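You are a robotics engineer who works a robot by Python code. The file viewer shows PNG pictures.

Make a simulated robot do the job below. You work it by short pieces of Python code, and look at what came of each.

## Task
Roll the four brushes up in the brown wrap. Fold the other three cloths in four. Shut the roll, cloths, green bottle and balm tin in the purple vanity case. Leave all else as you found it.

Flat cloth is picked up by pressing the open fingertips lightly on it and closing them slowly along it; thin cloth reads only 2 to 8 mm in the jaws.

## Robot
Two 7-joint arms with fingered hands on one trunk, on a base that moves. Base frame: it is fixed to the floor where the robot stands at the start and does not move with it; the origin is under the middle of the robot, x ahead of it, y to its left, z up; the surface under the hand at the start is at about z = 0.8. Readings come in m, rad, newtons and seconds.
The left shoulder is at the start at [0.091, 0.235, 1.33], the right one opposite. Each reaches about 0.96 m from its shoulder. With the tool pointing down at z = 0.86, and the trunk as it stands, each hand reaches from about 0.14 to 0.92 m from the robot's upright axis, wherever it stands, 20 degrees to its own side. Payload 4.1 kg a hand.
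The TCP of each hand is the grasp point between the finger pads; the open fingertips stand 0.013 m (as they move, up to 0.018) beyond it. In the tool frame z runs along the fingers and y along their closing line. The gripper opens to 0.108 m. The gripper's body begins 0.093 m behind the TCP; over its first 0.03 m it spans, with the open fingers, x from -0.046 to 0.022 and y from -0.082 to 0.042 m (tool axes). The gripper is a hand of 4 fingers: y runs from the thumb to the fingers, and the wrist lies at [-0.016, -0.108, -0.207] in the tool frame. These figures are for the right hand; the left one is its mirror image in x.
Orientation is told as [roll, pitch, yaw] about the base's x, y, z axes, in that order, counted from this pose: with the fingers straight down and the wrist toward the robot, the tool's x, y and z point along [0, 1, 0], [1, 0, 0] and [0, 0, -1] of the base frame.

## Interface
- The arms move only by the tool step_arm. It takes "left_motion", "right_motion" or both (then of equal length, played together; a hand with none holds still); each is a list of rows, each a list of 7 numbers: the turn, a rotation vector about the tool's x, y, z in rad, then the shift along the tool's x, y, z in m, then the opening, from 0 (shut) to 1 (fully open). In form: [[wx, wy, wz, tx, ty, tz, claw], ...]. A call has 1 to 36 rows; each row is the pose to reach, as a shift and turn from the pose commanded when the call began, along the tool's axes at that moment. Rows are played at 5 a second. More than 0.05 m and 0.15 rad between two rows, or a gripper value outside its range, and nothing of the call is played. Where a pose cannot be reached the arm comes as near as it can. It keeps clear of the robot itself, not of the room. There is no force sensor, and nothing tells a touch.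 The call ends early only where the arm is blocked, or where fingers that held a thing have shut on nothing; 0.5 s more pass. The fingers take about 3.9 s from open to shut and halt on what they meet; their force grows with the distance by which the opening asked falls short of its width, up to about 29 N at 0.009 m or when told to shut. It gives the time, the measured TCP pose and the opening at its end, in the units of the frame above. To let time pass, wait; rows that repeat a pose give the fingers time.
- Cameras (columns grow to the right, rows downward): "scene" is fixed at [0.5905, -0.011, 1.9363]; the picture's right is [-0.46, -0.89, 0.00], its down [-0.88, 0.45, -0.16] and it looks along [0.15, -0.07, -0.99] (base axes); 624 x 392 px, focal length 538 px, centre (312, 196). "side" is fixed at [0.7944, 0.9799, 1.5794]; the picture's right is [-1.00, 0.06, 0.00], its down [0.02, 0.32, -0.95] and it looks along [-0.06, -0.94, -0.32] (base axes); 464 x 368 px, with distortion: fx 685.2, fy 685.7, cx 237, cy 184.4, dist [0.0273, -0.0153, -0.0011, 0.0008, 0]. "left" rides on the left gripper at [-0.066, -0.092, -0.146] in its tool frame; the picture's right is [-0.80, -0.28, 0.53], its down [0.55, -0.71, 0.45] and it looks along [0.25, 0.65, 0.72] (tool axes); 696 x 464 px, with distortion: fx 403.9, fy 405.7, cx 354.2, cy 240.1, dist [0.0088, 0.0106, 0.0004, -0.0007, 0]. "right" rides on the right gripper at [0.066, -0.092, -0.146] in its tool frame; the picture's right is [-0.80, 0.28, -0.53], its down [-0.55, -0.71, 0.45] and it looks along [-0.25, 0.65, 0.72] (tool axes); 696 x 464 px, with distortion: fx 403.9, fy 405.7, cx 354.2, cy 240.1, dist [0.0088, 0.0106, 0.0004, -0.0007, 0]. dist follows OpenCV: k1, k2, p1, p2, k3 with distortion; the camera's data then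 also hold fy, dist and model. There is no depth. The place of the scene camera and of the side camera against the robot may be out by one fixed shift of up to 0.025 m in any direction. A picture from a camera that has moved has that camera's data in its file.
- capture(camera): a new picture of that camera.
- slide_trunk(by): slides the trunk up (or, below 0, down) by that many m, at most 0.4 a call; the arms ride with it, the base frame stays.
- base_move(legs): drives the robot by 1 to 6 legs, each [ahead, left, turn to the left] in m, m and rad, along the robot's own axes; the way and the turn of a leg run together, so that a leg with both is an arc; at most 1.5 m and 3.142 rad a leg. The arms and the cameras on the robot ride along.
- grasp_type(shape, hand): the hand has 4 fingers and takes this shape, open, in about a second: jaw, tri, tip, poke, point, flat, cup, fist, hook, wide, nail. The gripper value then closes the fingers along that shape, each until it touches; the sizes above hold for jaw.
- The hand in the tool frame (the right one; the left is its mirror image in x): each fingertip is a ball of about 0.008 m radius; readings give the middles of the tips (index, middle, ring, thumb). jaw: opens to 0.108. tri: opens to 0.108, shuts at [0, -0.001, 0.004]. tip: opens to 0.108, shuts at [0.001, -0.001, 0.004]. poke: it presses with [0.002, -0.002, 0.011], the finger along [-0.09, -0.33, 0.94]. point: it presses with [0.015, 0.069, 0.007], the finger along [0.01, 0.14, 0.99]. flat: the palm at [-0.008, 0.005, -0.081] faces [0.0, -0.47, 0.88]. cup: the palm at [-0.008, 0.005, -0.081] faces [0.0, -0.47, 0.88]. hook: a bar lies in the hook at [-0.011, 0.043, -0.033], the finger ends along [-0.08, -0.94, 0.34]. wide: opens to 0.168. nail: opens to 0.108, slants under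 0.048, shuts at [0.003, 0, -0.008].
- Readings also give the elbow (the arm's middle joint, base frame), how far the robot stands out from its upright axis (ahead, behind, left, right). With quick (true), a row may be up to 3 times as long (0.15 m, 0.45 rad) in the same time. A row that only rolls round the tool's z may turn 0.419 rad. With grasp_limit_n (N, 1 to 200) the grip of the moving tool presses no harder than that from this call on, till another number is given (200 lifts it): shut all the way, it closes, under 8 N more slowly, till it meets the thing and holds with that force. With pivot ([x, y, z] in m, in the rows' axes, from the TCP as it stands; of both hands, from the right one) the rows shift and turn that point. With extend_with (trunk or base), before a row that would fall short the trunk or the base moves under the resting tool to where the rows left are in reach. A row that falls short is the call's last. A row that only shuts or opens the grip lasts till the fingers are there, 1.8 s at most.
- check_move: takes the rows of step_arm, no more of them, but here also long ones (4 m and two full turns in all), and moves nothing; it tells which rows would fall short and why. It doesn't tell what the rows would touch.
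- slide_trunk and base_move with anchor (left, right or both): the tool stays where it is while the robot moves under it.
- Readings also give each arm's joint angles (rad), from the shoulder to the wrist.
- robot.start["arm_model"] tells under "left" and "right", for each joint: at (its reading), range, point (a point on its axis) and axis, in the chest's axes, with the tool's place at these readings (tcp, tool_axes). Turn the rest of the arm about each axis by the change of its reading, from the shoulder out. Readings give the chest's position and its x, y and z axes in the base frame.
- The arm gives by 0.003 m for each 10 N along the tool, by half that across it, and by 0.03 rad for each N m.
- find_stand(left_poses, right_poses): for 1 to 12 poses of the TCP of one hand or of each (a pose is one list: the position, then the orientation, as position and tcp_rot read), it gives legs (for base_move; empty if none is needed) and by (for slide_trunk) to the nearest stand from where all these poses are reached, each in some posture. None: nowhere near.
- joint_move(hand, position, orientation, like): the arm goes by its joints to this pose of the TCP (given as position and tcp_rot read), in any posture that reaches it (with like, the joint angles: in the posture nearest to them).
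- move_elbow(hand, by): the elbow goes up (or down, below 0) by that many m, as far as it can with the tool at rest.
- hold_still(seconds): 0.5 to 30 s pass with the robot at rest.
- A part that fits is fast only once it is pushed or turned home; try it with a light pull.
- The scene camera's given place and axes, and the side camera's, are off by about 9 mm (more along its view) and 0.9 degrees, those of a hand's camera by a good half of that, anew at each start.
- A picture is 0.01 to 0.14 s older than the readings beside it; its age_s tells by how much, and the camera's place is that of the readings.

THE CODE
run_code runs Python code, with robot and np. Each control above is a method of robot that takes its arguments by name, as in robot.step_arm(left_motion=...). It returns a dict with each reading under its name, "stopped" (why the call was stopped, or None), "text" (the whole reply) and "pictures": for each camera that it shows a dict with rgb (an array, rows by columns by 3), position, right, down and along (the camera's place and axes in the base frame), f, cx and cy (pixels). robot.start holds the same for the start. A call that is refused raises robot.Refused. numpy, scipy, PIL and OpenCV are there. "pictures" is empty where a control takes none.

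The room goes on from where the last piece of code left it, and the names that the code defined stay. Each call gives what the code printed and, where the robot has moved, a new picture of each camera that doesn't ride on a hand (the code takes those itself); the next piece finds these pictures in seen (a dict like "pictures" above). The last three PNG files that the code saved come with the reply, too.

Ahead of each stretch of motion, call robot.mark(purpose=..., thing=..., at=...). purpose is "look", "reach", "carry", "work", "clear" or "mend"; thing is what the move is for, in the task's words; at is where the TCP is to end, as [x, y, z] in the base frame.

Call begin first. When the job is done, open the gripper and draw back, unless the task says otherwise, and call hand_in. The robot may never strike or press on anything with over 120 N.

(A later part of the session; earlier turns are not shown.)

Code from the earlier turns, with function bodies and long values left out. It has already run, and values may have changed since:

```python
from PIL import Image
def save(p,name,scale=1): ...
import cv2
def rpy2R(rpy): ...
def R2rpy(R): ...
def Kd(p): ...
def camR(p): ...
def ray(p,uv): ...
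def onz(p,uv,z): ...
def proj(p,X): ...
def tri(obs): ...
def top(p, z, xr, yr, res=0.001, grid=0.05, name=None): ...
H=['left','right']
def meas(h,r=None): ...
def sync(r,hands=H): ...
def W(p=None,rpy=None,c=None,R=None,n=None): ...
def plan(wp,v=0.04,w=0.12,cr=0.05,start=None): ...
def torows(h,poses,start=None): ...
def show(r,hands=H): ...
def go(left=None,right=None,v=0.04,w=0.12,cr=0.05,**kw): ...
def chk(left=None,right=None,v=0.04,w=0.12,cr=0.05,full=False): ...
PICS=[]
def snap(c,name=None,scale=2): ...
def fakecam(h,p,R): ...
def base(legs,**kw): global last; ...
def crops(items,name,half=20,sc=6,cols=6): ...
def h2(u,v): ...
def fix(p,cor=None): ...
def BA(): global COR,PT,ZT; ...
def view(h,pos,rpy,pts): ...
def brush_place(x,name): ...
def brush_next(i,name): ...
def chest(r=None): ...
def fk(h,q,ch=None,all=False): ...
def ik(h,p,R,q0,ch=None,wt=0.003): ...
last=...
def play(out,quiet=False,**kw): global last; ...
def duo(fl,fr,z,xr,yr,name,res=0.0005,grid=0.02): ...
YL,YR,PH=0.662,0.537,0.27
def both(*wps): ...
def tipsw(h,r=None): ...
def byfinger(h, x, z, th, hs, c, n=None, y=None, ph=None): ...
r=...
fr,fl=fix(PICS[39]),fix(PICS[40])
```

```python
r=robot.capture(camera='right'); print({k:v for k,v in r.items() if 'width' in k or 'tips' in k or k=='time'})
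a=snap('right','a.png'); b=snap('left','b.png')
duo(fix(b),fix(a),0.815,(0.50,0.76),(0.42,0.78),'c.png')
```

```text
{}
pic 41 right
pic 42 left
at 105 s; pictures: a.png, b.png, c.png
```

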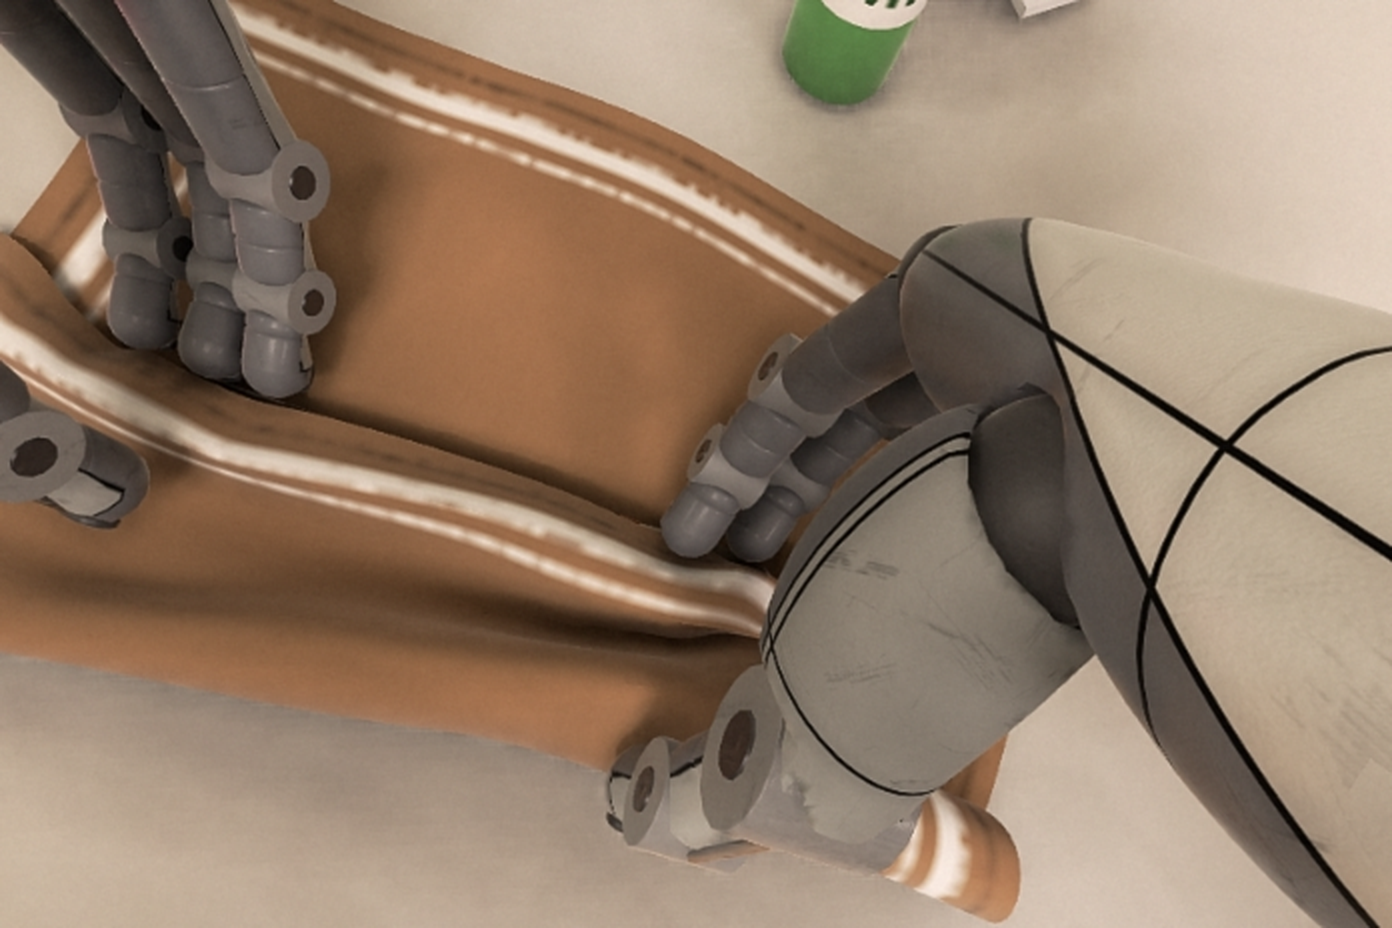

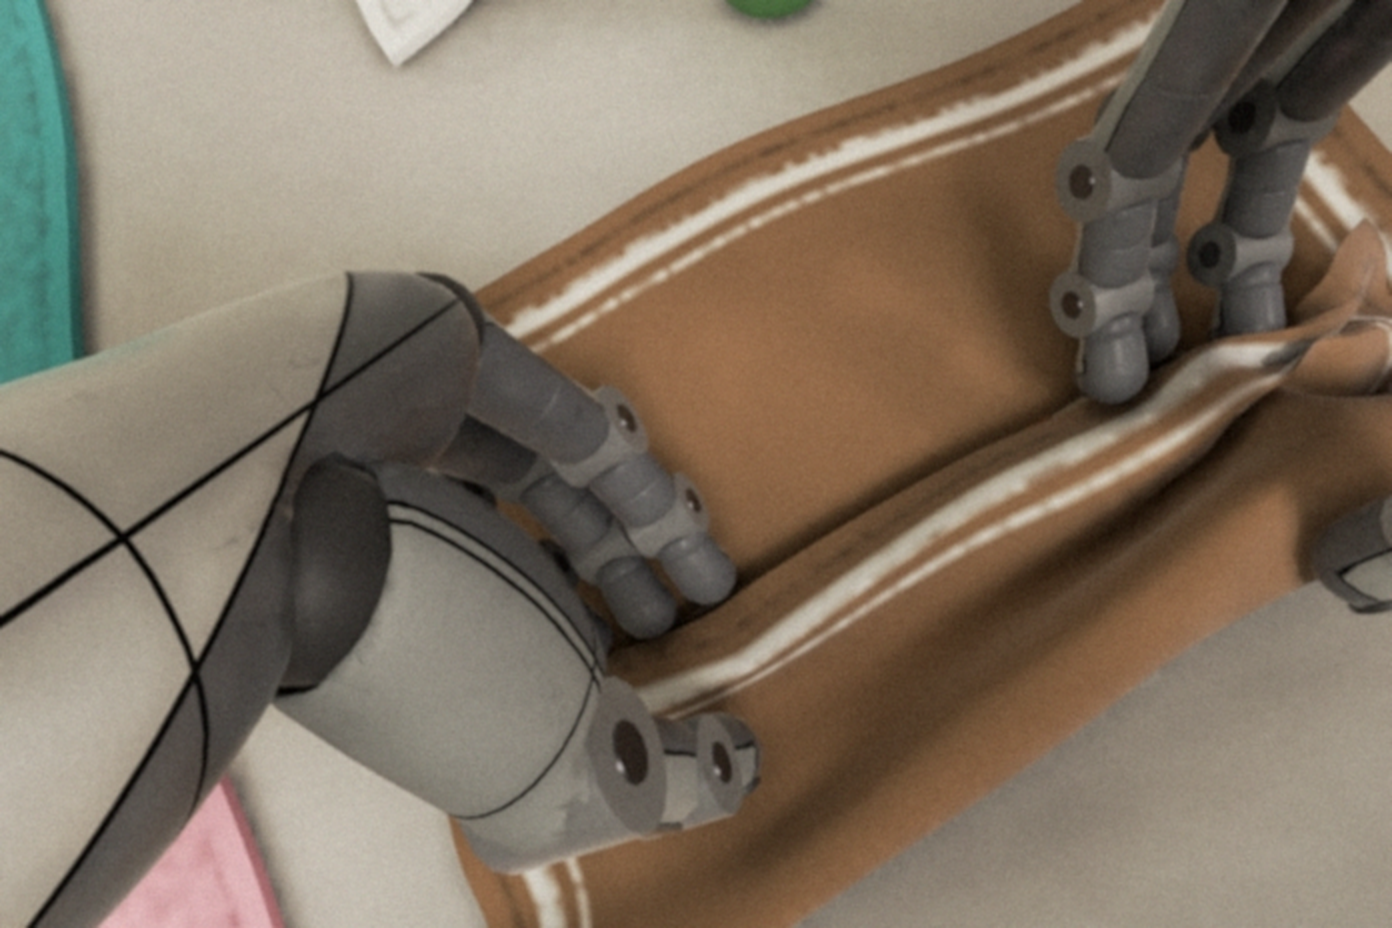

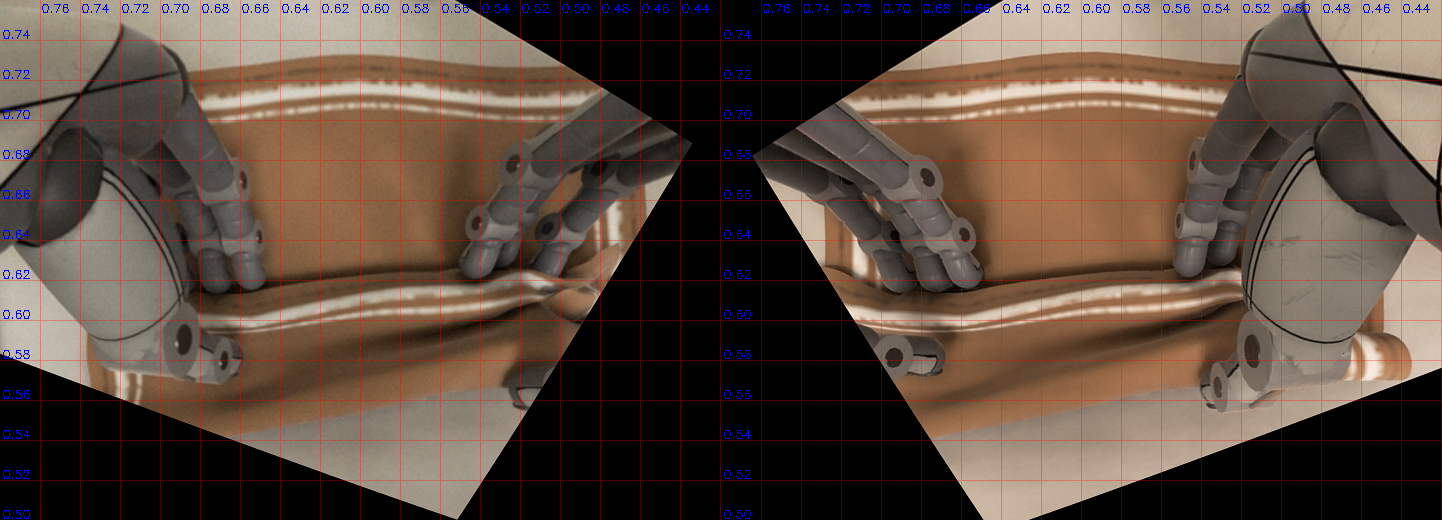

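```python
robot.mark(purpose='mend',thing='brushes in the brown wrap: left grip slipped',at=[0.555,YR,0.85])
r=go(left=[byfinger('left',0.632,0.822,0.3,0.03,0.36,3),W([0.59,YL,0.85],[-0.2,0.05,0],c=0.42,n=3)],
     right=[byfinger('right',0.635,0.812,0.2,0.039,0.45,3),byfinger('right',0.634,0.812,-0.02,0.044,0.70,3)],cr=0.06,quiet=True)
r=go(left=[W([0.575,YL,0.855],[-0.2,0.0,0],c=0.36),W([0.55,YL,0.855],[-0.22,-0.1,0],c=0.30)],
     right=[W([0.589,YR,0.85],c=0.68),W([0.555,YR+0.005,0.855],[0.22,-0.1,0],c=0.34)],cr=0.06)
a=snap('right','a.png'); b=snap('left','b.png')
duo(fix(b),fix(a),0.812,(0.50,0.76),(0.42,0.78),'c.png')
```

```text
left p [0.5502 0.6628 0.8552] rpy [-0.218, -0.098, 0.0] w 0.0334 | err [0.0002 0.0008 0.0002] 0.003 elbow [0.298, 1.035, 1.086] q [0.634, 0.742, -1.365, 1.99, -0.021, -1.138, 1.721]
right p [0.5551 0.5421 0.8554] rpy [0.222, -0.101, 0.002] w 0.0388 | err [0.0001 0.0001 0.0004] 0.003 elbow [0.254, 0.191, 1.011] q [0.436, 0.52, -1.091, 1.93, -0.059, -1.218, 1.417]
t 109.8 stopped None base [-0.0022, 0.5822, 0.005] chest [0.0034, 0.5823, 1.3148]
pic 43 right
pic 44 left
at 110 s; pictures: scene, side, a.png, b.png, c.png
```

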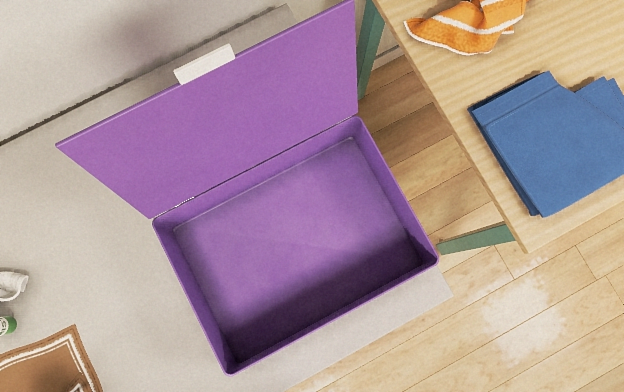

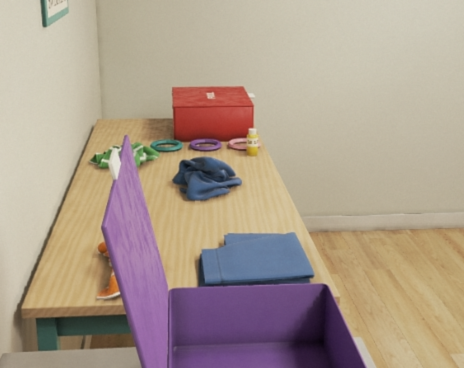

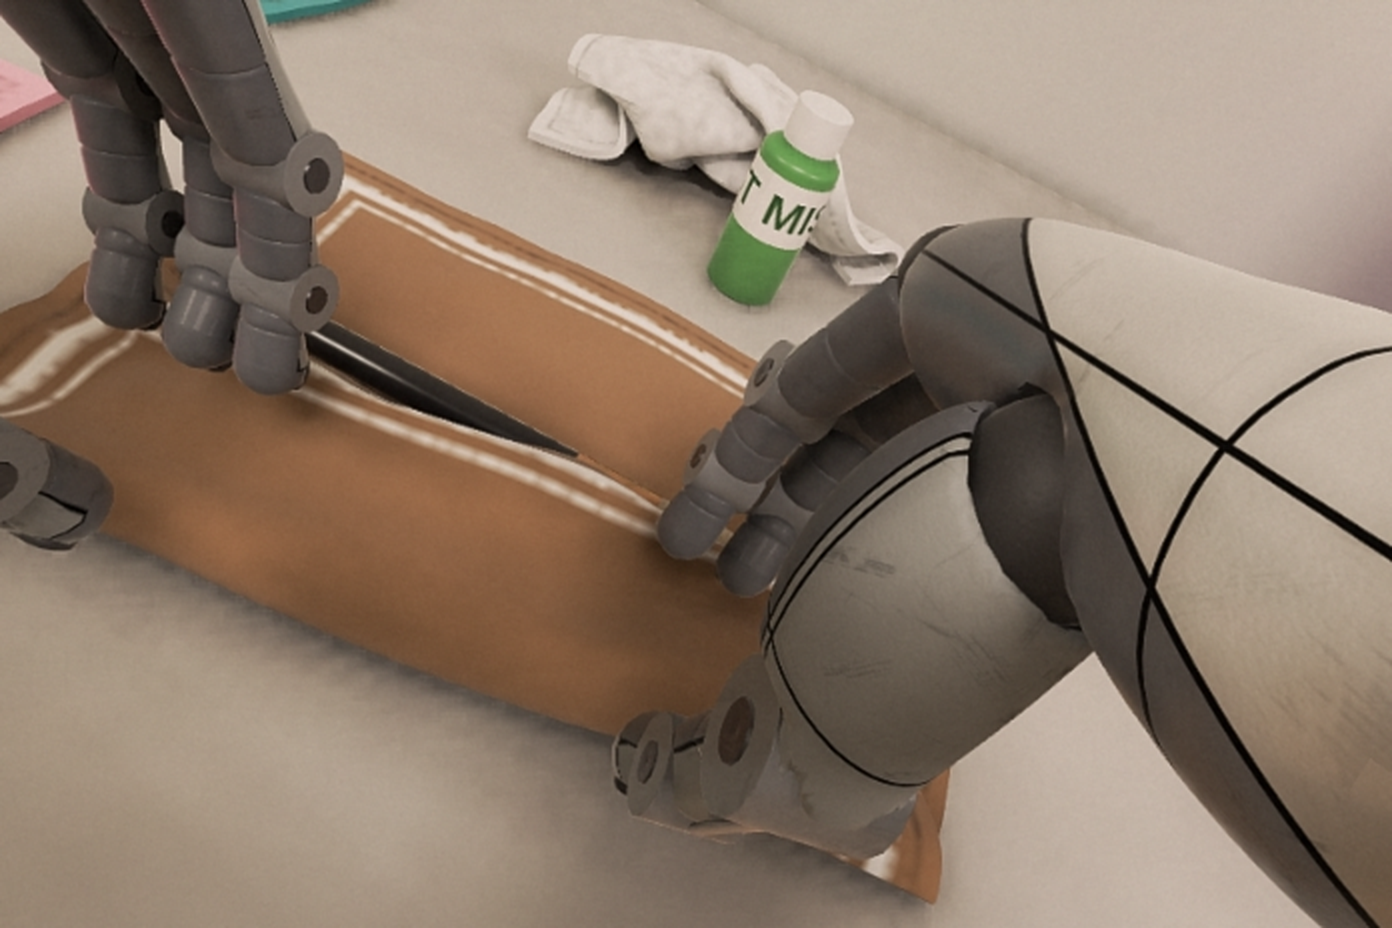

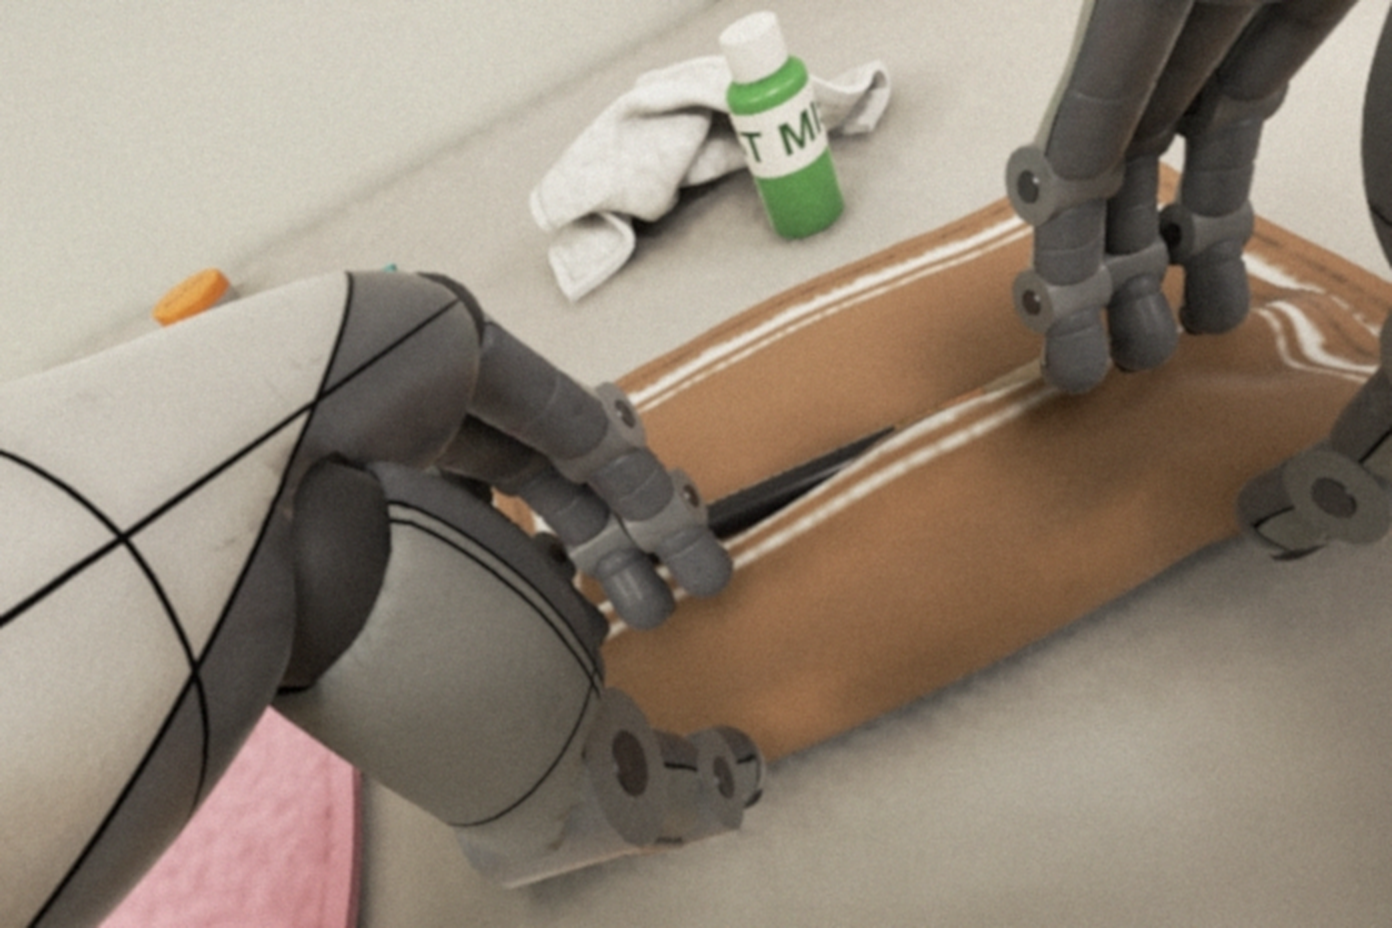

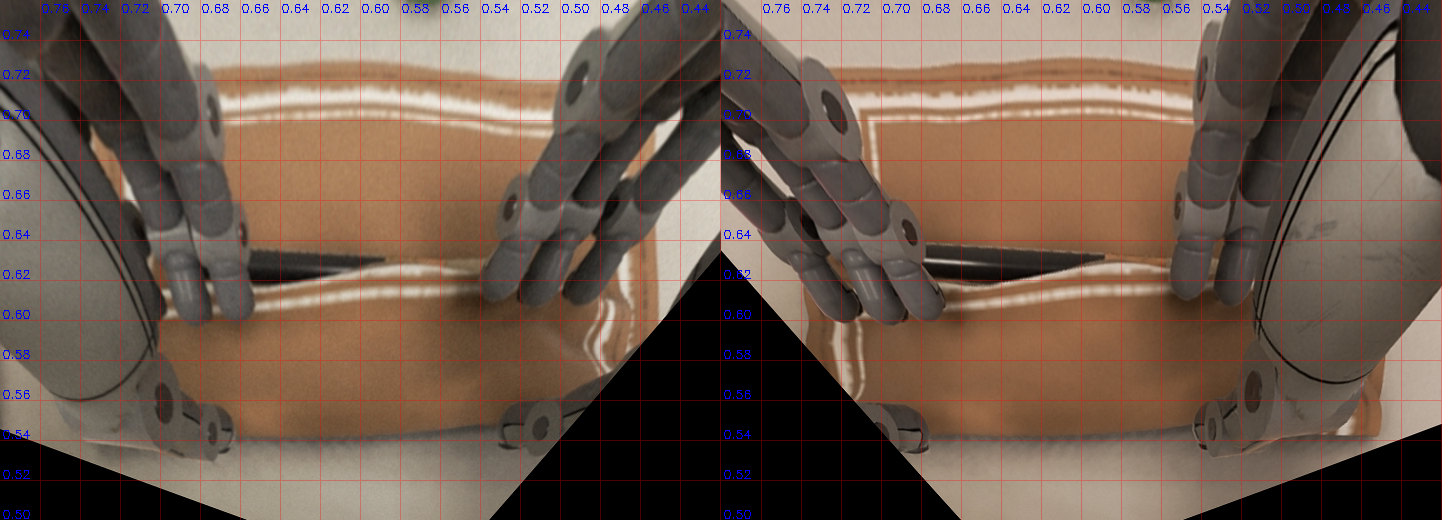

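```python
def enh(im,lo=None,hi=None):
    g=cv2.GaussianBlur(cv2.cvtColor(im,cv2.COLOR_RGB2GRAY),(0,0),1.5)
    return cv2.createCLAHE(clipLimit=5,tileGridSize=(4,4)).apply(g)
A=top(fix(PICS[44]),0.816,(0.52,0.66),(0.44,0.76),res=0.00025,grid=0)
B=top(fix(PICS[43]),0.816,(0.52,0.66),(0.44,0.76),res=0.00025,grid=0)
im=np.vstack([enh(A),enh(B)])
for k in (0,1):
    for x in np.arange(0.53,0.66,0.01):
        r_=int((0.66-x)/0.00025)+k*A.shape[0]; cv2.line(im,(0,r_),(25,r_),255,1); cv2.putText(im,'%.2f'%x,(28,r_+4),0,0.5,255,1)
Image.fromarray(im).save('a.png')
fr,fl=fix(PICS[43]),fix(PICS[44])
print(tri([(fr,h2(578,455)),(fl,h2(895,430))]), fr['position'],fl['position'])
```

```text
(array([0.6295, 0.5879, 0.8131]), [0.0009898016914831806, 0.000989801691483156]) [0.4464 0.5692 1.002 ] [0.4424 0.6261 1.0043]
at 110 s; pictures: a.png
```

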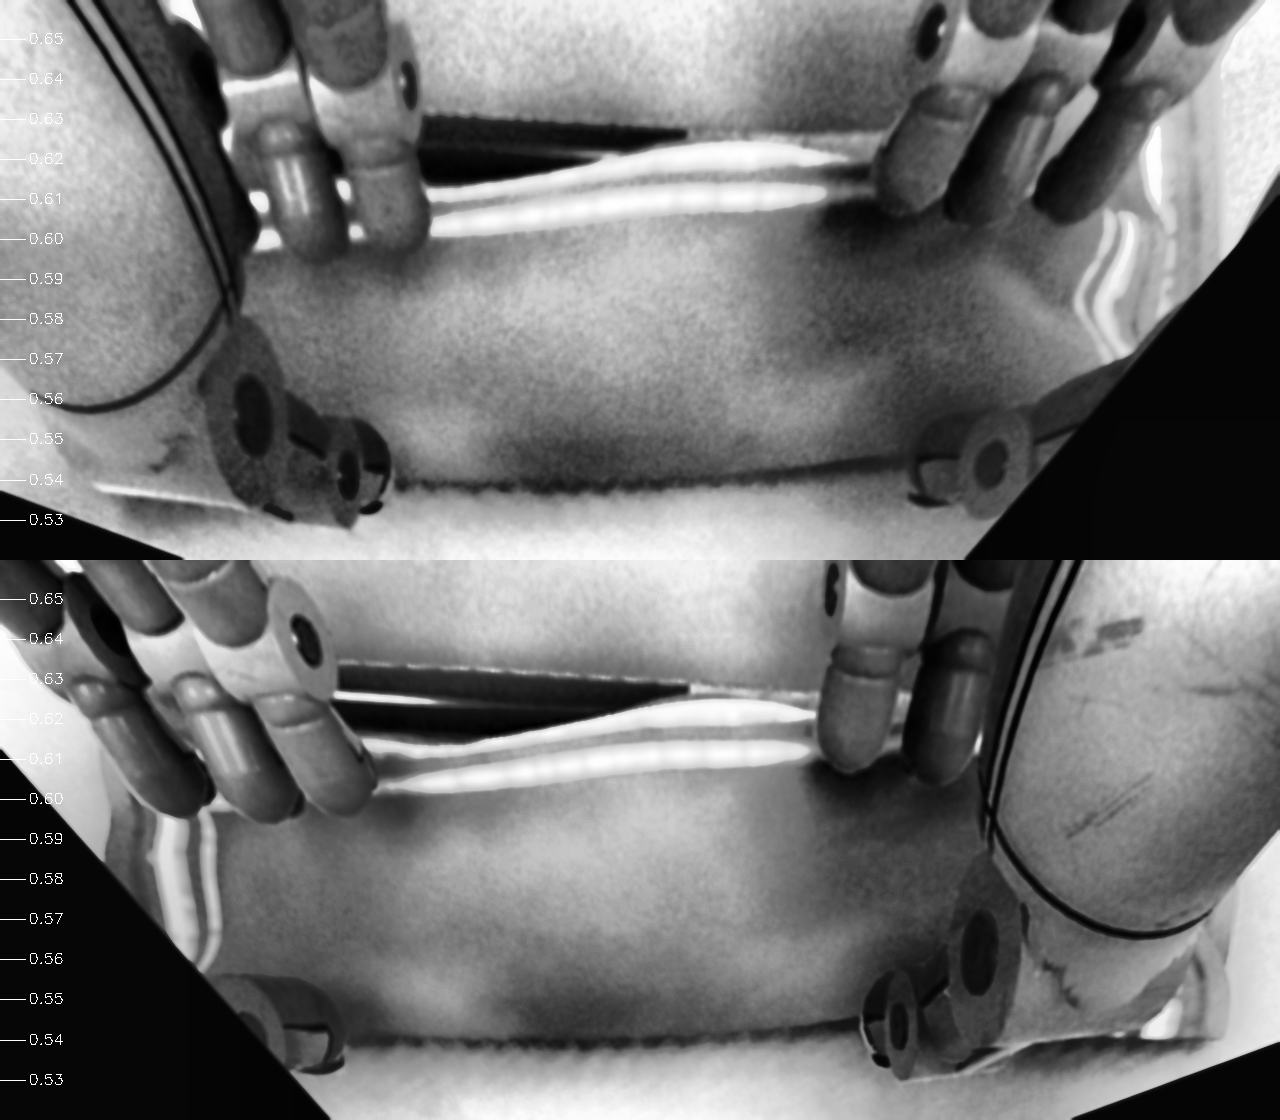

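```python
robot.mark(purpose='mend',thing='hem of the brown wrap behind the front brush',at=[0.60,0.648,0.816])
r=go(left=[W([0.599,0.648,0.84],[-0.1,-0.05,0],c=0.27),W([0.599,0.648,0.8165],n=4)],
     right=[W([0.57,0.50,0.865],[0.25,0.05,0],c=0.5),W([0.575,0.49,0.865],[0.25,0.1,0],c=0.6)])
a=snap('right','a.png'); b=snap('left','b.png')
```

```text
left p [0.5999 0.6476 0.8273] rpy [-0.106, -0.045, -0.005] w 0.0312 | err [ 0.0009 -0.0004  0.0108] 0.009 elbow [0.339, 0.987, 1.09] q [0.745, 0.618, -1.389, 1.77, 0.129, -1.145, 1.632]
right p [0.5743 0.4904 0.8649] rpy [0.253, 0.096, 0.0] w 0.0623 | err [-0.0007  0.0004 -0.0001] 0.005 elbow [0.28, 0.152, 1.051] q [0.52, 0.648, -1.004, 1.941, 0.332, -1.21, 1.333]
t 112.0 stopped None base [-0.0023, 0.5823, 0.005] chest [0.0007, 0.5819, 1.3154]
pic 45 right
pic 46 left
at 112 s; pictures: scene, side, a.png, b.png
```

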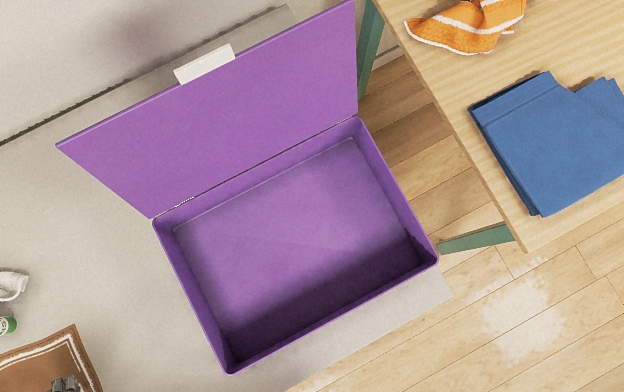

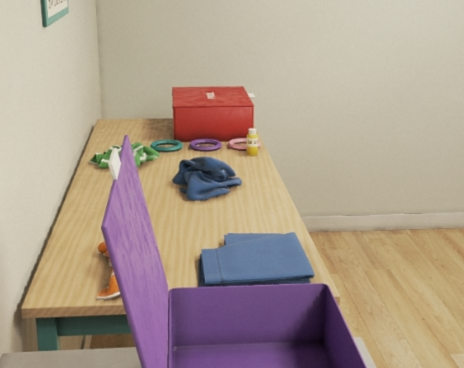

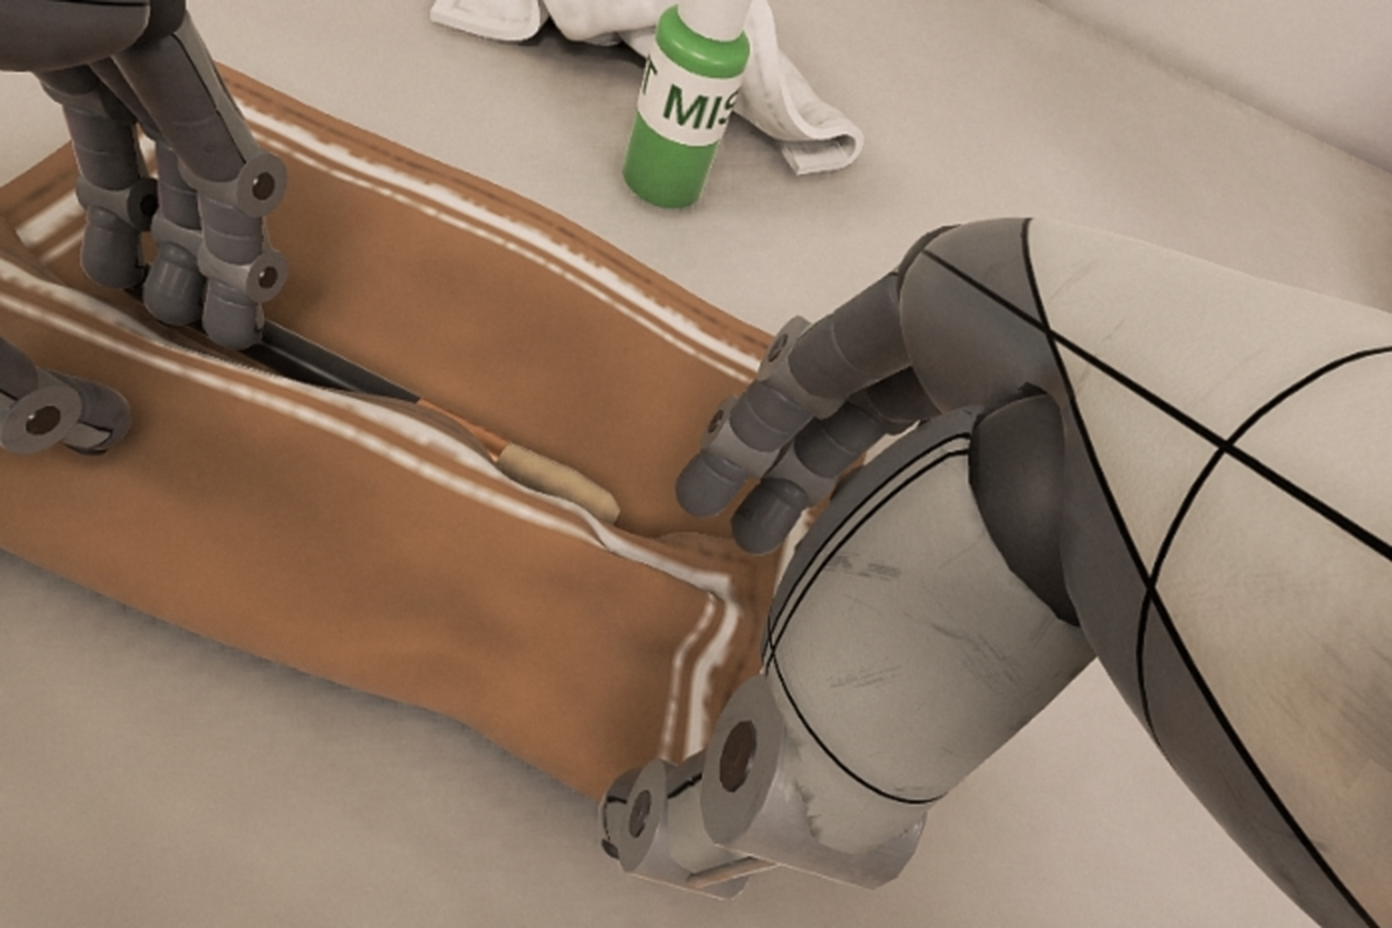

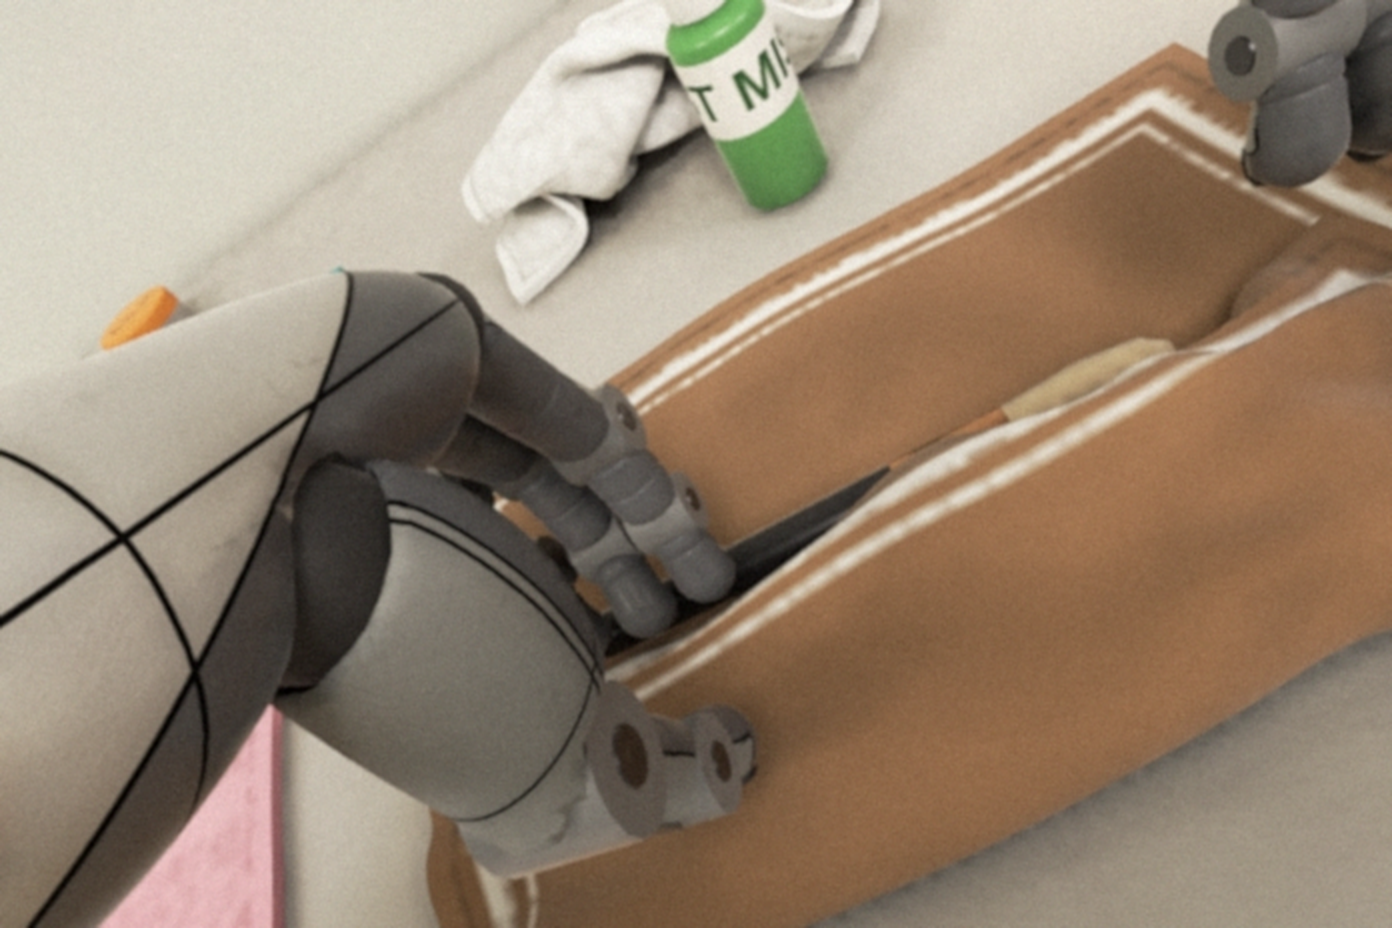

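```python
print(tipsw('left'))
r=go(left=[W([0.599,0.648,0.8245],[-0.1,-0.16,0],n=3)])
print(tipsw('left'))
a=snap('right','a.png'); b=snap('left','b.png')
duo(fix(b),fix(a),0.814,(0.50,0.76),(0.42,0.78),'c.png')
```

```text
[[0.6216 0.639  0.8251]
 [0.6221 0.6567 0.8228]
 [0.6228 0.6745 0.8253]
 [0.5799 0.6482 0.824 ]]
left p [0.6001 0.6475 0.8312] rpy [-0.101, -0.152, -0.005] w 0.0289 | err [ 0.0011 -0.0005  0.0067] 0.010 elbow [0.329, 0.991, 1.08] q [0.709, 0.62, -1.405, 1.78, -0.035, -1.155, 1.688]
t 113.2 stopped None base [-0.0022, 0.5822, 0.004] chest [0.0027, 0.5812, 1.3152]
[[0.6219 0.6389 0.8312]
 [0.6226 0.6566 0.8291]
 [0.6231 0.6744 0.8318]
 [0.579  0.6483 0.8251]]
pic 47 right
pic 48 left
at 113 s; pictures: scene, side, a.png, b.png, c.png
```

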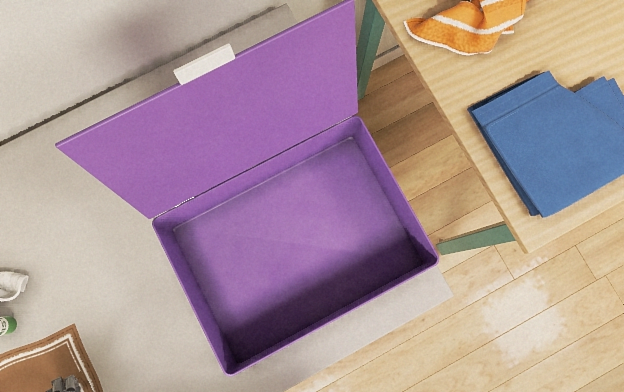

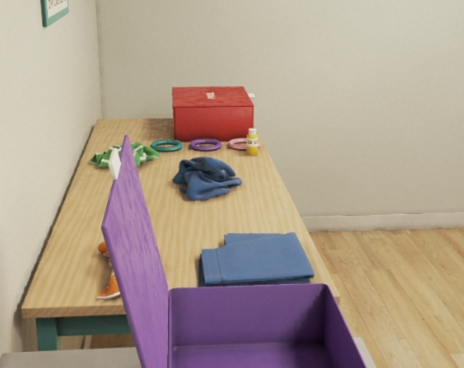

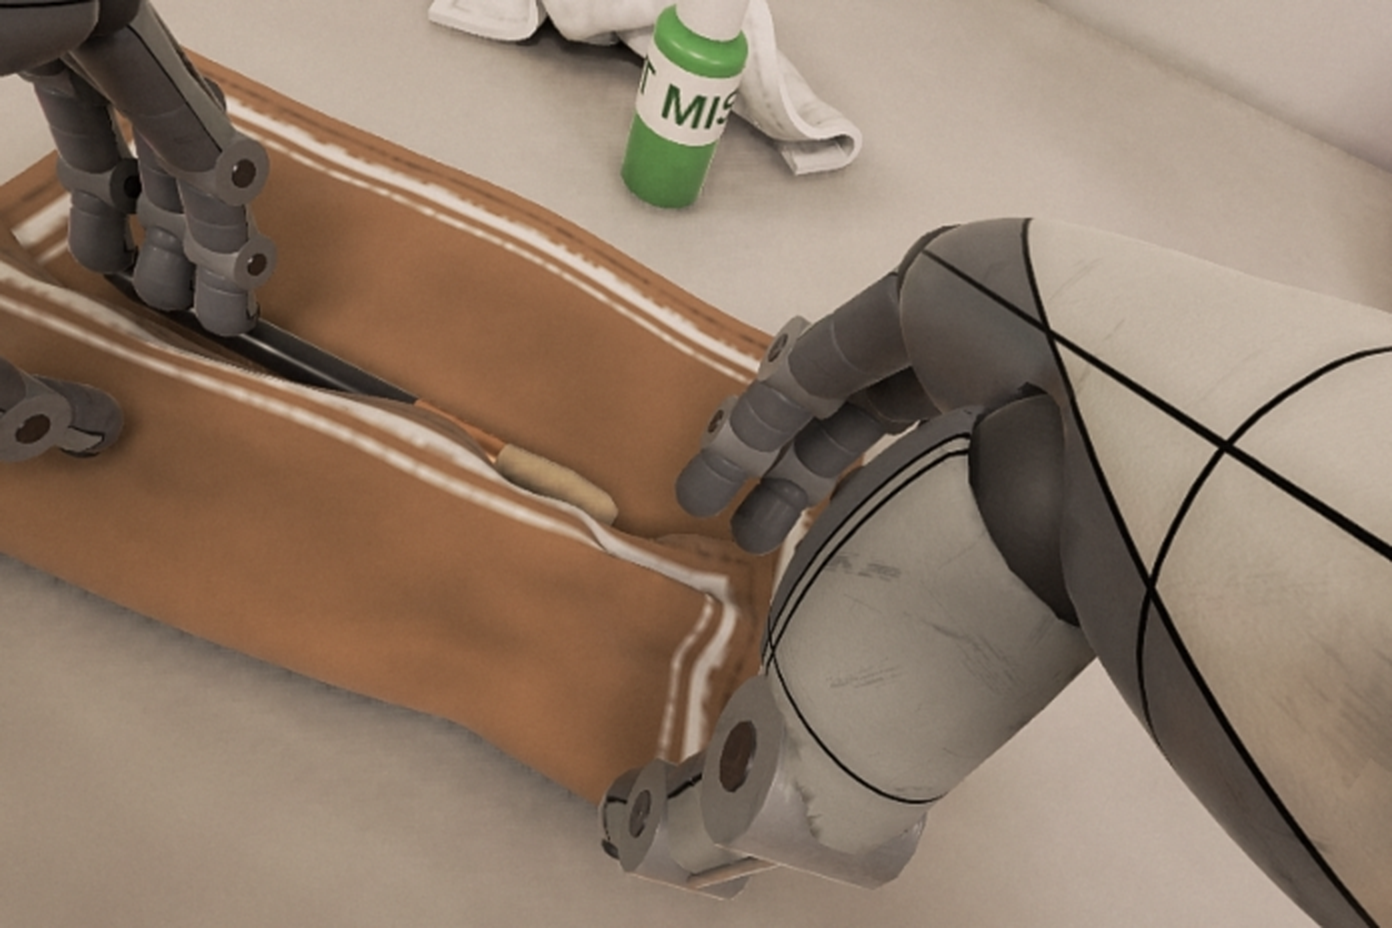

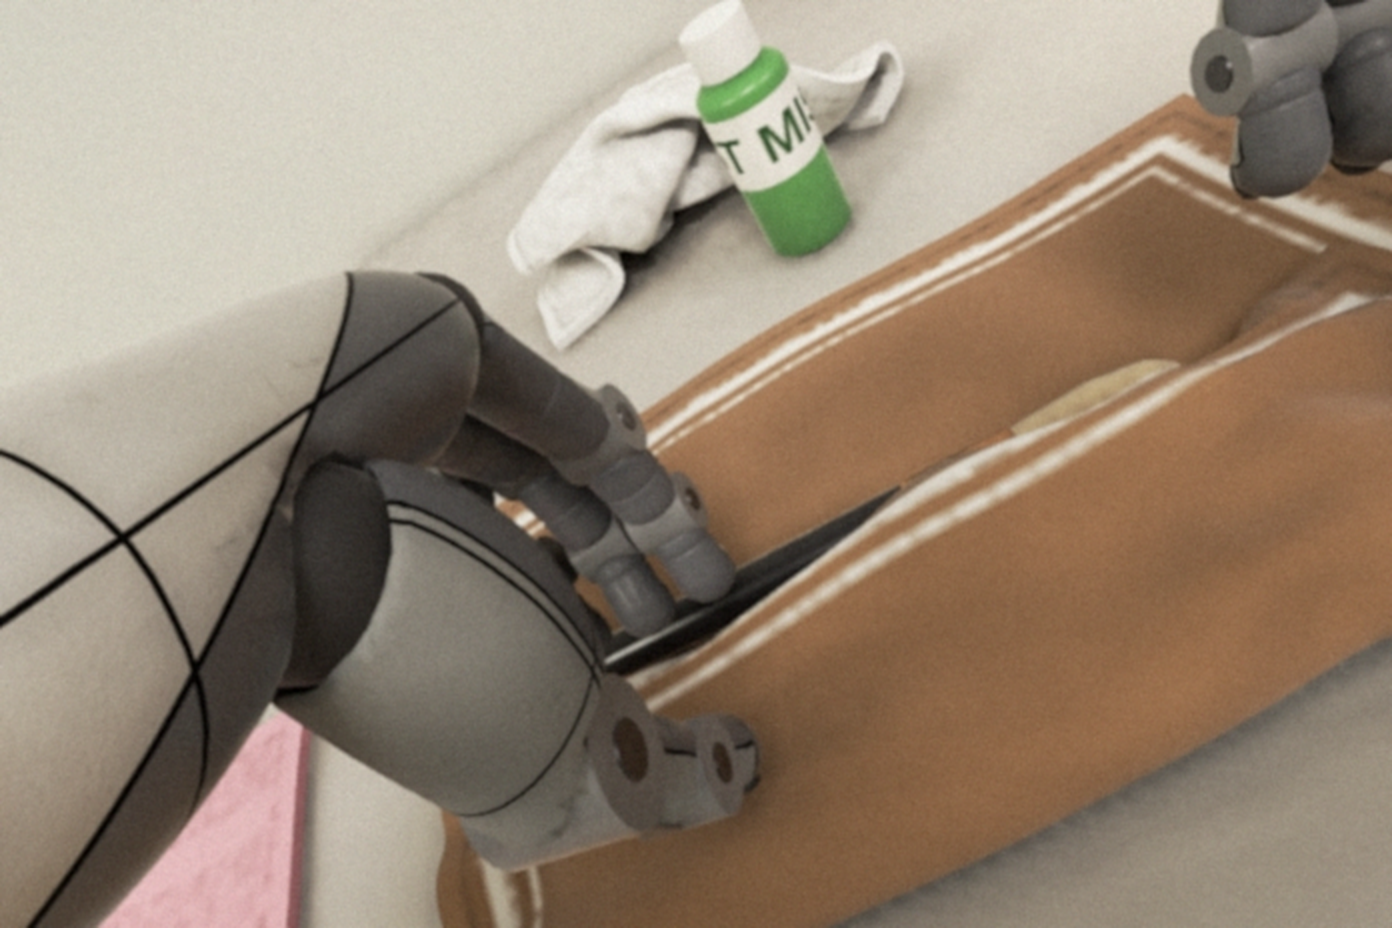

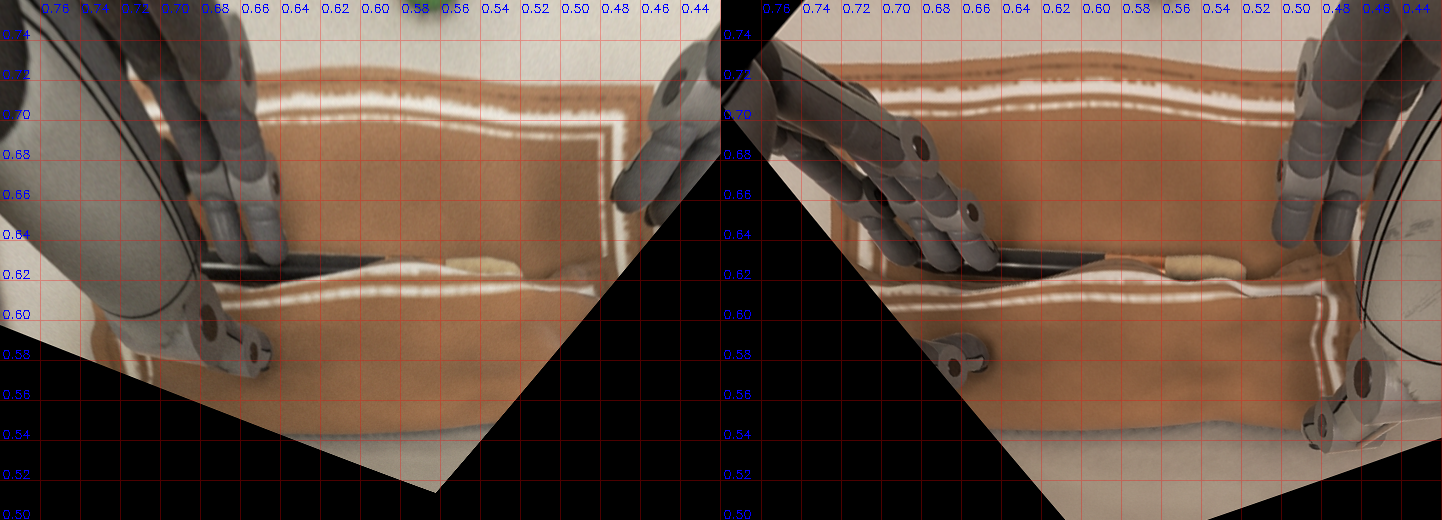

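```python
kw=dict(y=0.612,ph=0.06)
r=go(left=[W([0.597,0.642,0.838],n=2),byfinger('left',0.607,0.836,0.22,0.022,0.27,**kw),byfinger('left',0.607,0.823,0.22,0.022,0.27,n=3,**kw)],
     right=[W([0.58,0.47,0.868]),W([0.585,0.46,0.87],[0.25,0.15,0]),W()])
print(tipsw('left'))
a=snap('right','a.png')
r=go(left=[byfinger('left',0.632,0.822,0.22,0.022,0.27,n=5,**kw)])
print(tipsw('left'))
a=snap('right','b.png'); b=snap('left','c.png')
```

```text
left p [0.5863 0.6125 0.8323] rpy [-0.063, 0.218, 0.0] w 0.0289 | err [-0.0002  0.0005  0.    ] 0.004 elbow [0.376, 0.947, 1.108] q [0.862, 0.531, -1.358, 1.737, 0.515, -1.281, 1.51]
right p [0.5851 0.4598 0.8699] rpy [0.25, 0.152, 0.002] w 0.0623 | err [ 0.0001 -0.0002 -0.0001] 0.003 elbow [0.284, 0.133, 1.069] q [0.543, 0.709, -0.965, 1.941, 0.461, -1.204, 1.283]
t 116.1 stopped None base [-0.0022, 0.5822, 0.005] chest [0.0042, 0.5813, 1.3145]
[[0.6066 0.6042 0.8241]
 [0.6066 0.6219 0.8226]
 [0.6081 0.6396 0.8256]
 [0.5616 0.6136 0.8346]]
pic 49 right
left p [0.6113 0.6127 0.8314] rpy [-0.063, 0.22, 0.0] w 0.0293 | err [-0.0002  0.0007  0.0001] 0.003 elbow [0.384, 0.938, 1.112] q [0.887, 0.51, -1.344, 1.655, 0.552, -1.241, 1.463]
t 117.8 stopped None base [-0.0023, 0.5822, 0.005] chest [0.0044, 0.5812, 1.3145]
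[[0.6335 0.6034 0.824 ]
 [0.6328 0.6224 0.8225]
 [0.6331 0.6398 0.8247]
 [0.5883 0.6128 0.8335]]
pic 50 right
pic 51 left
at 118 s; pictures: scene, side, a.png, b.png, c.png
```

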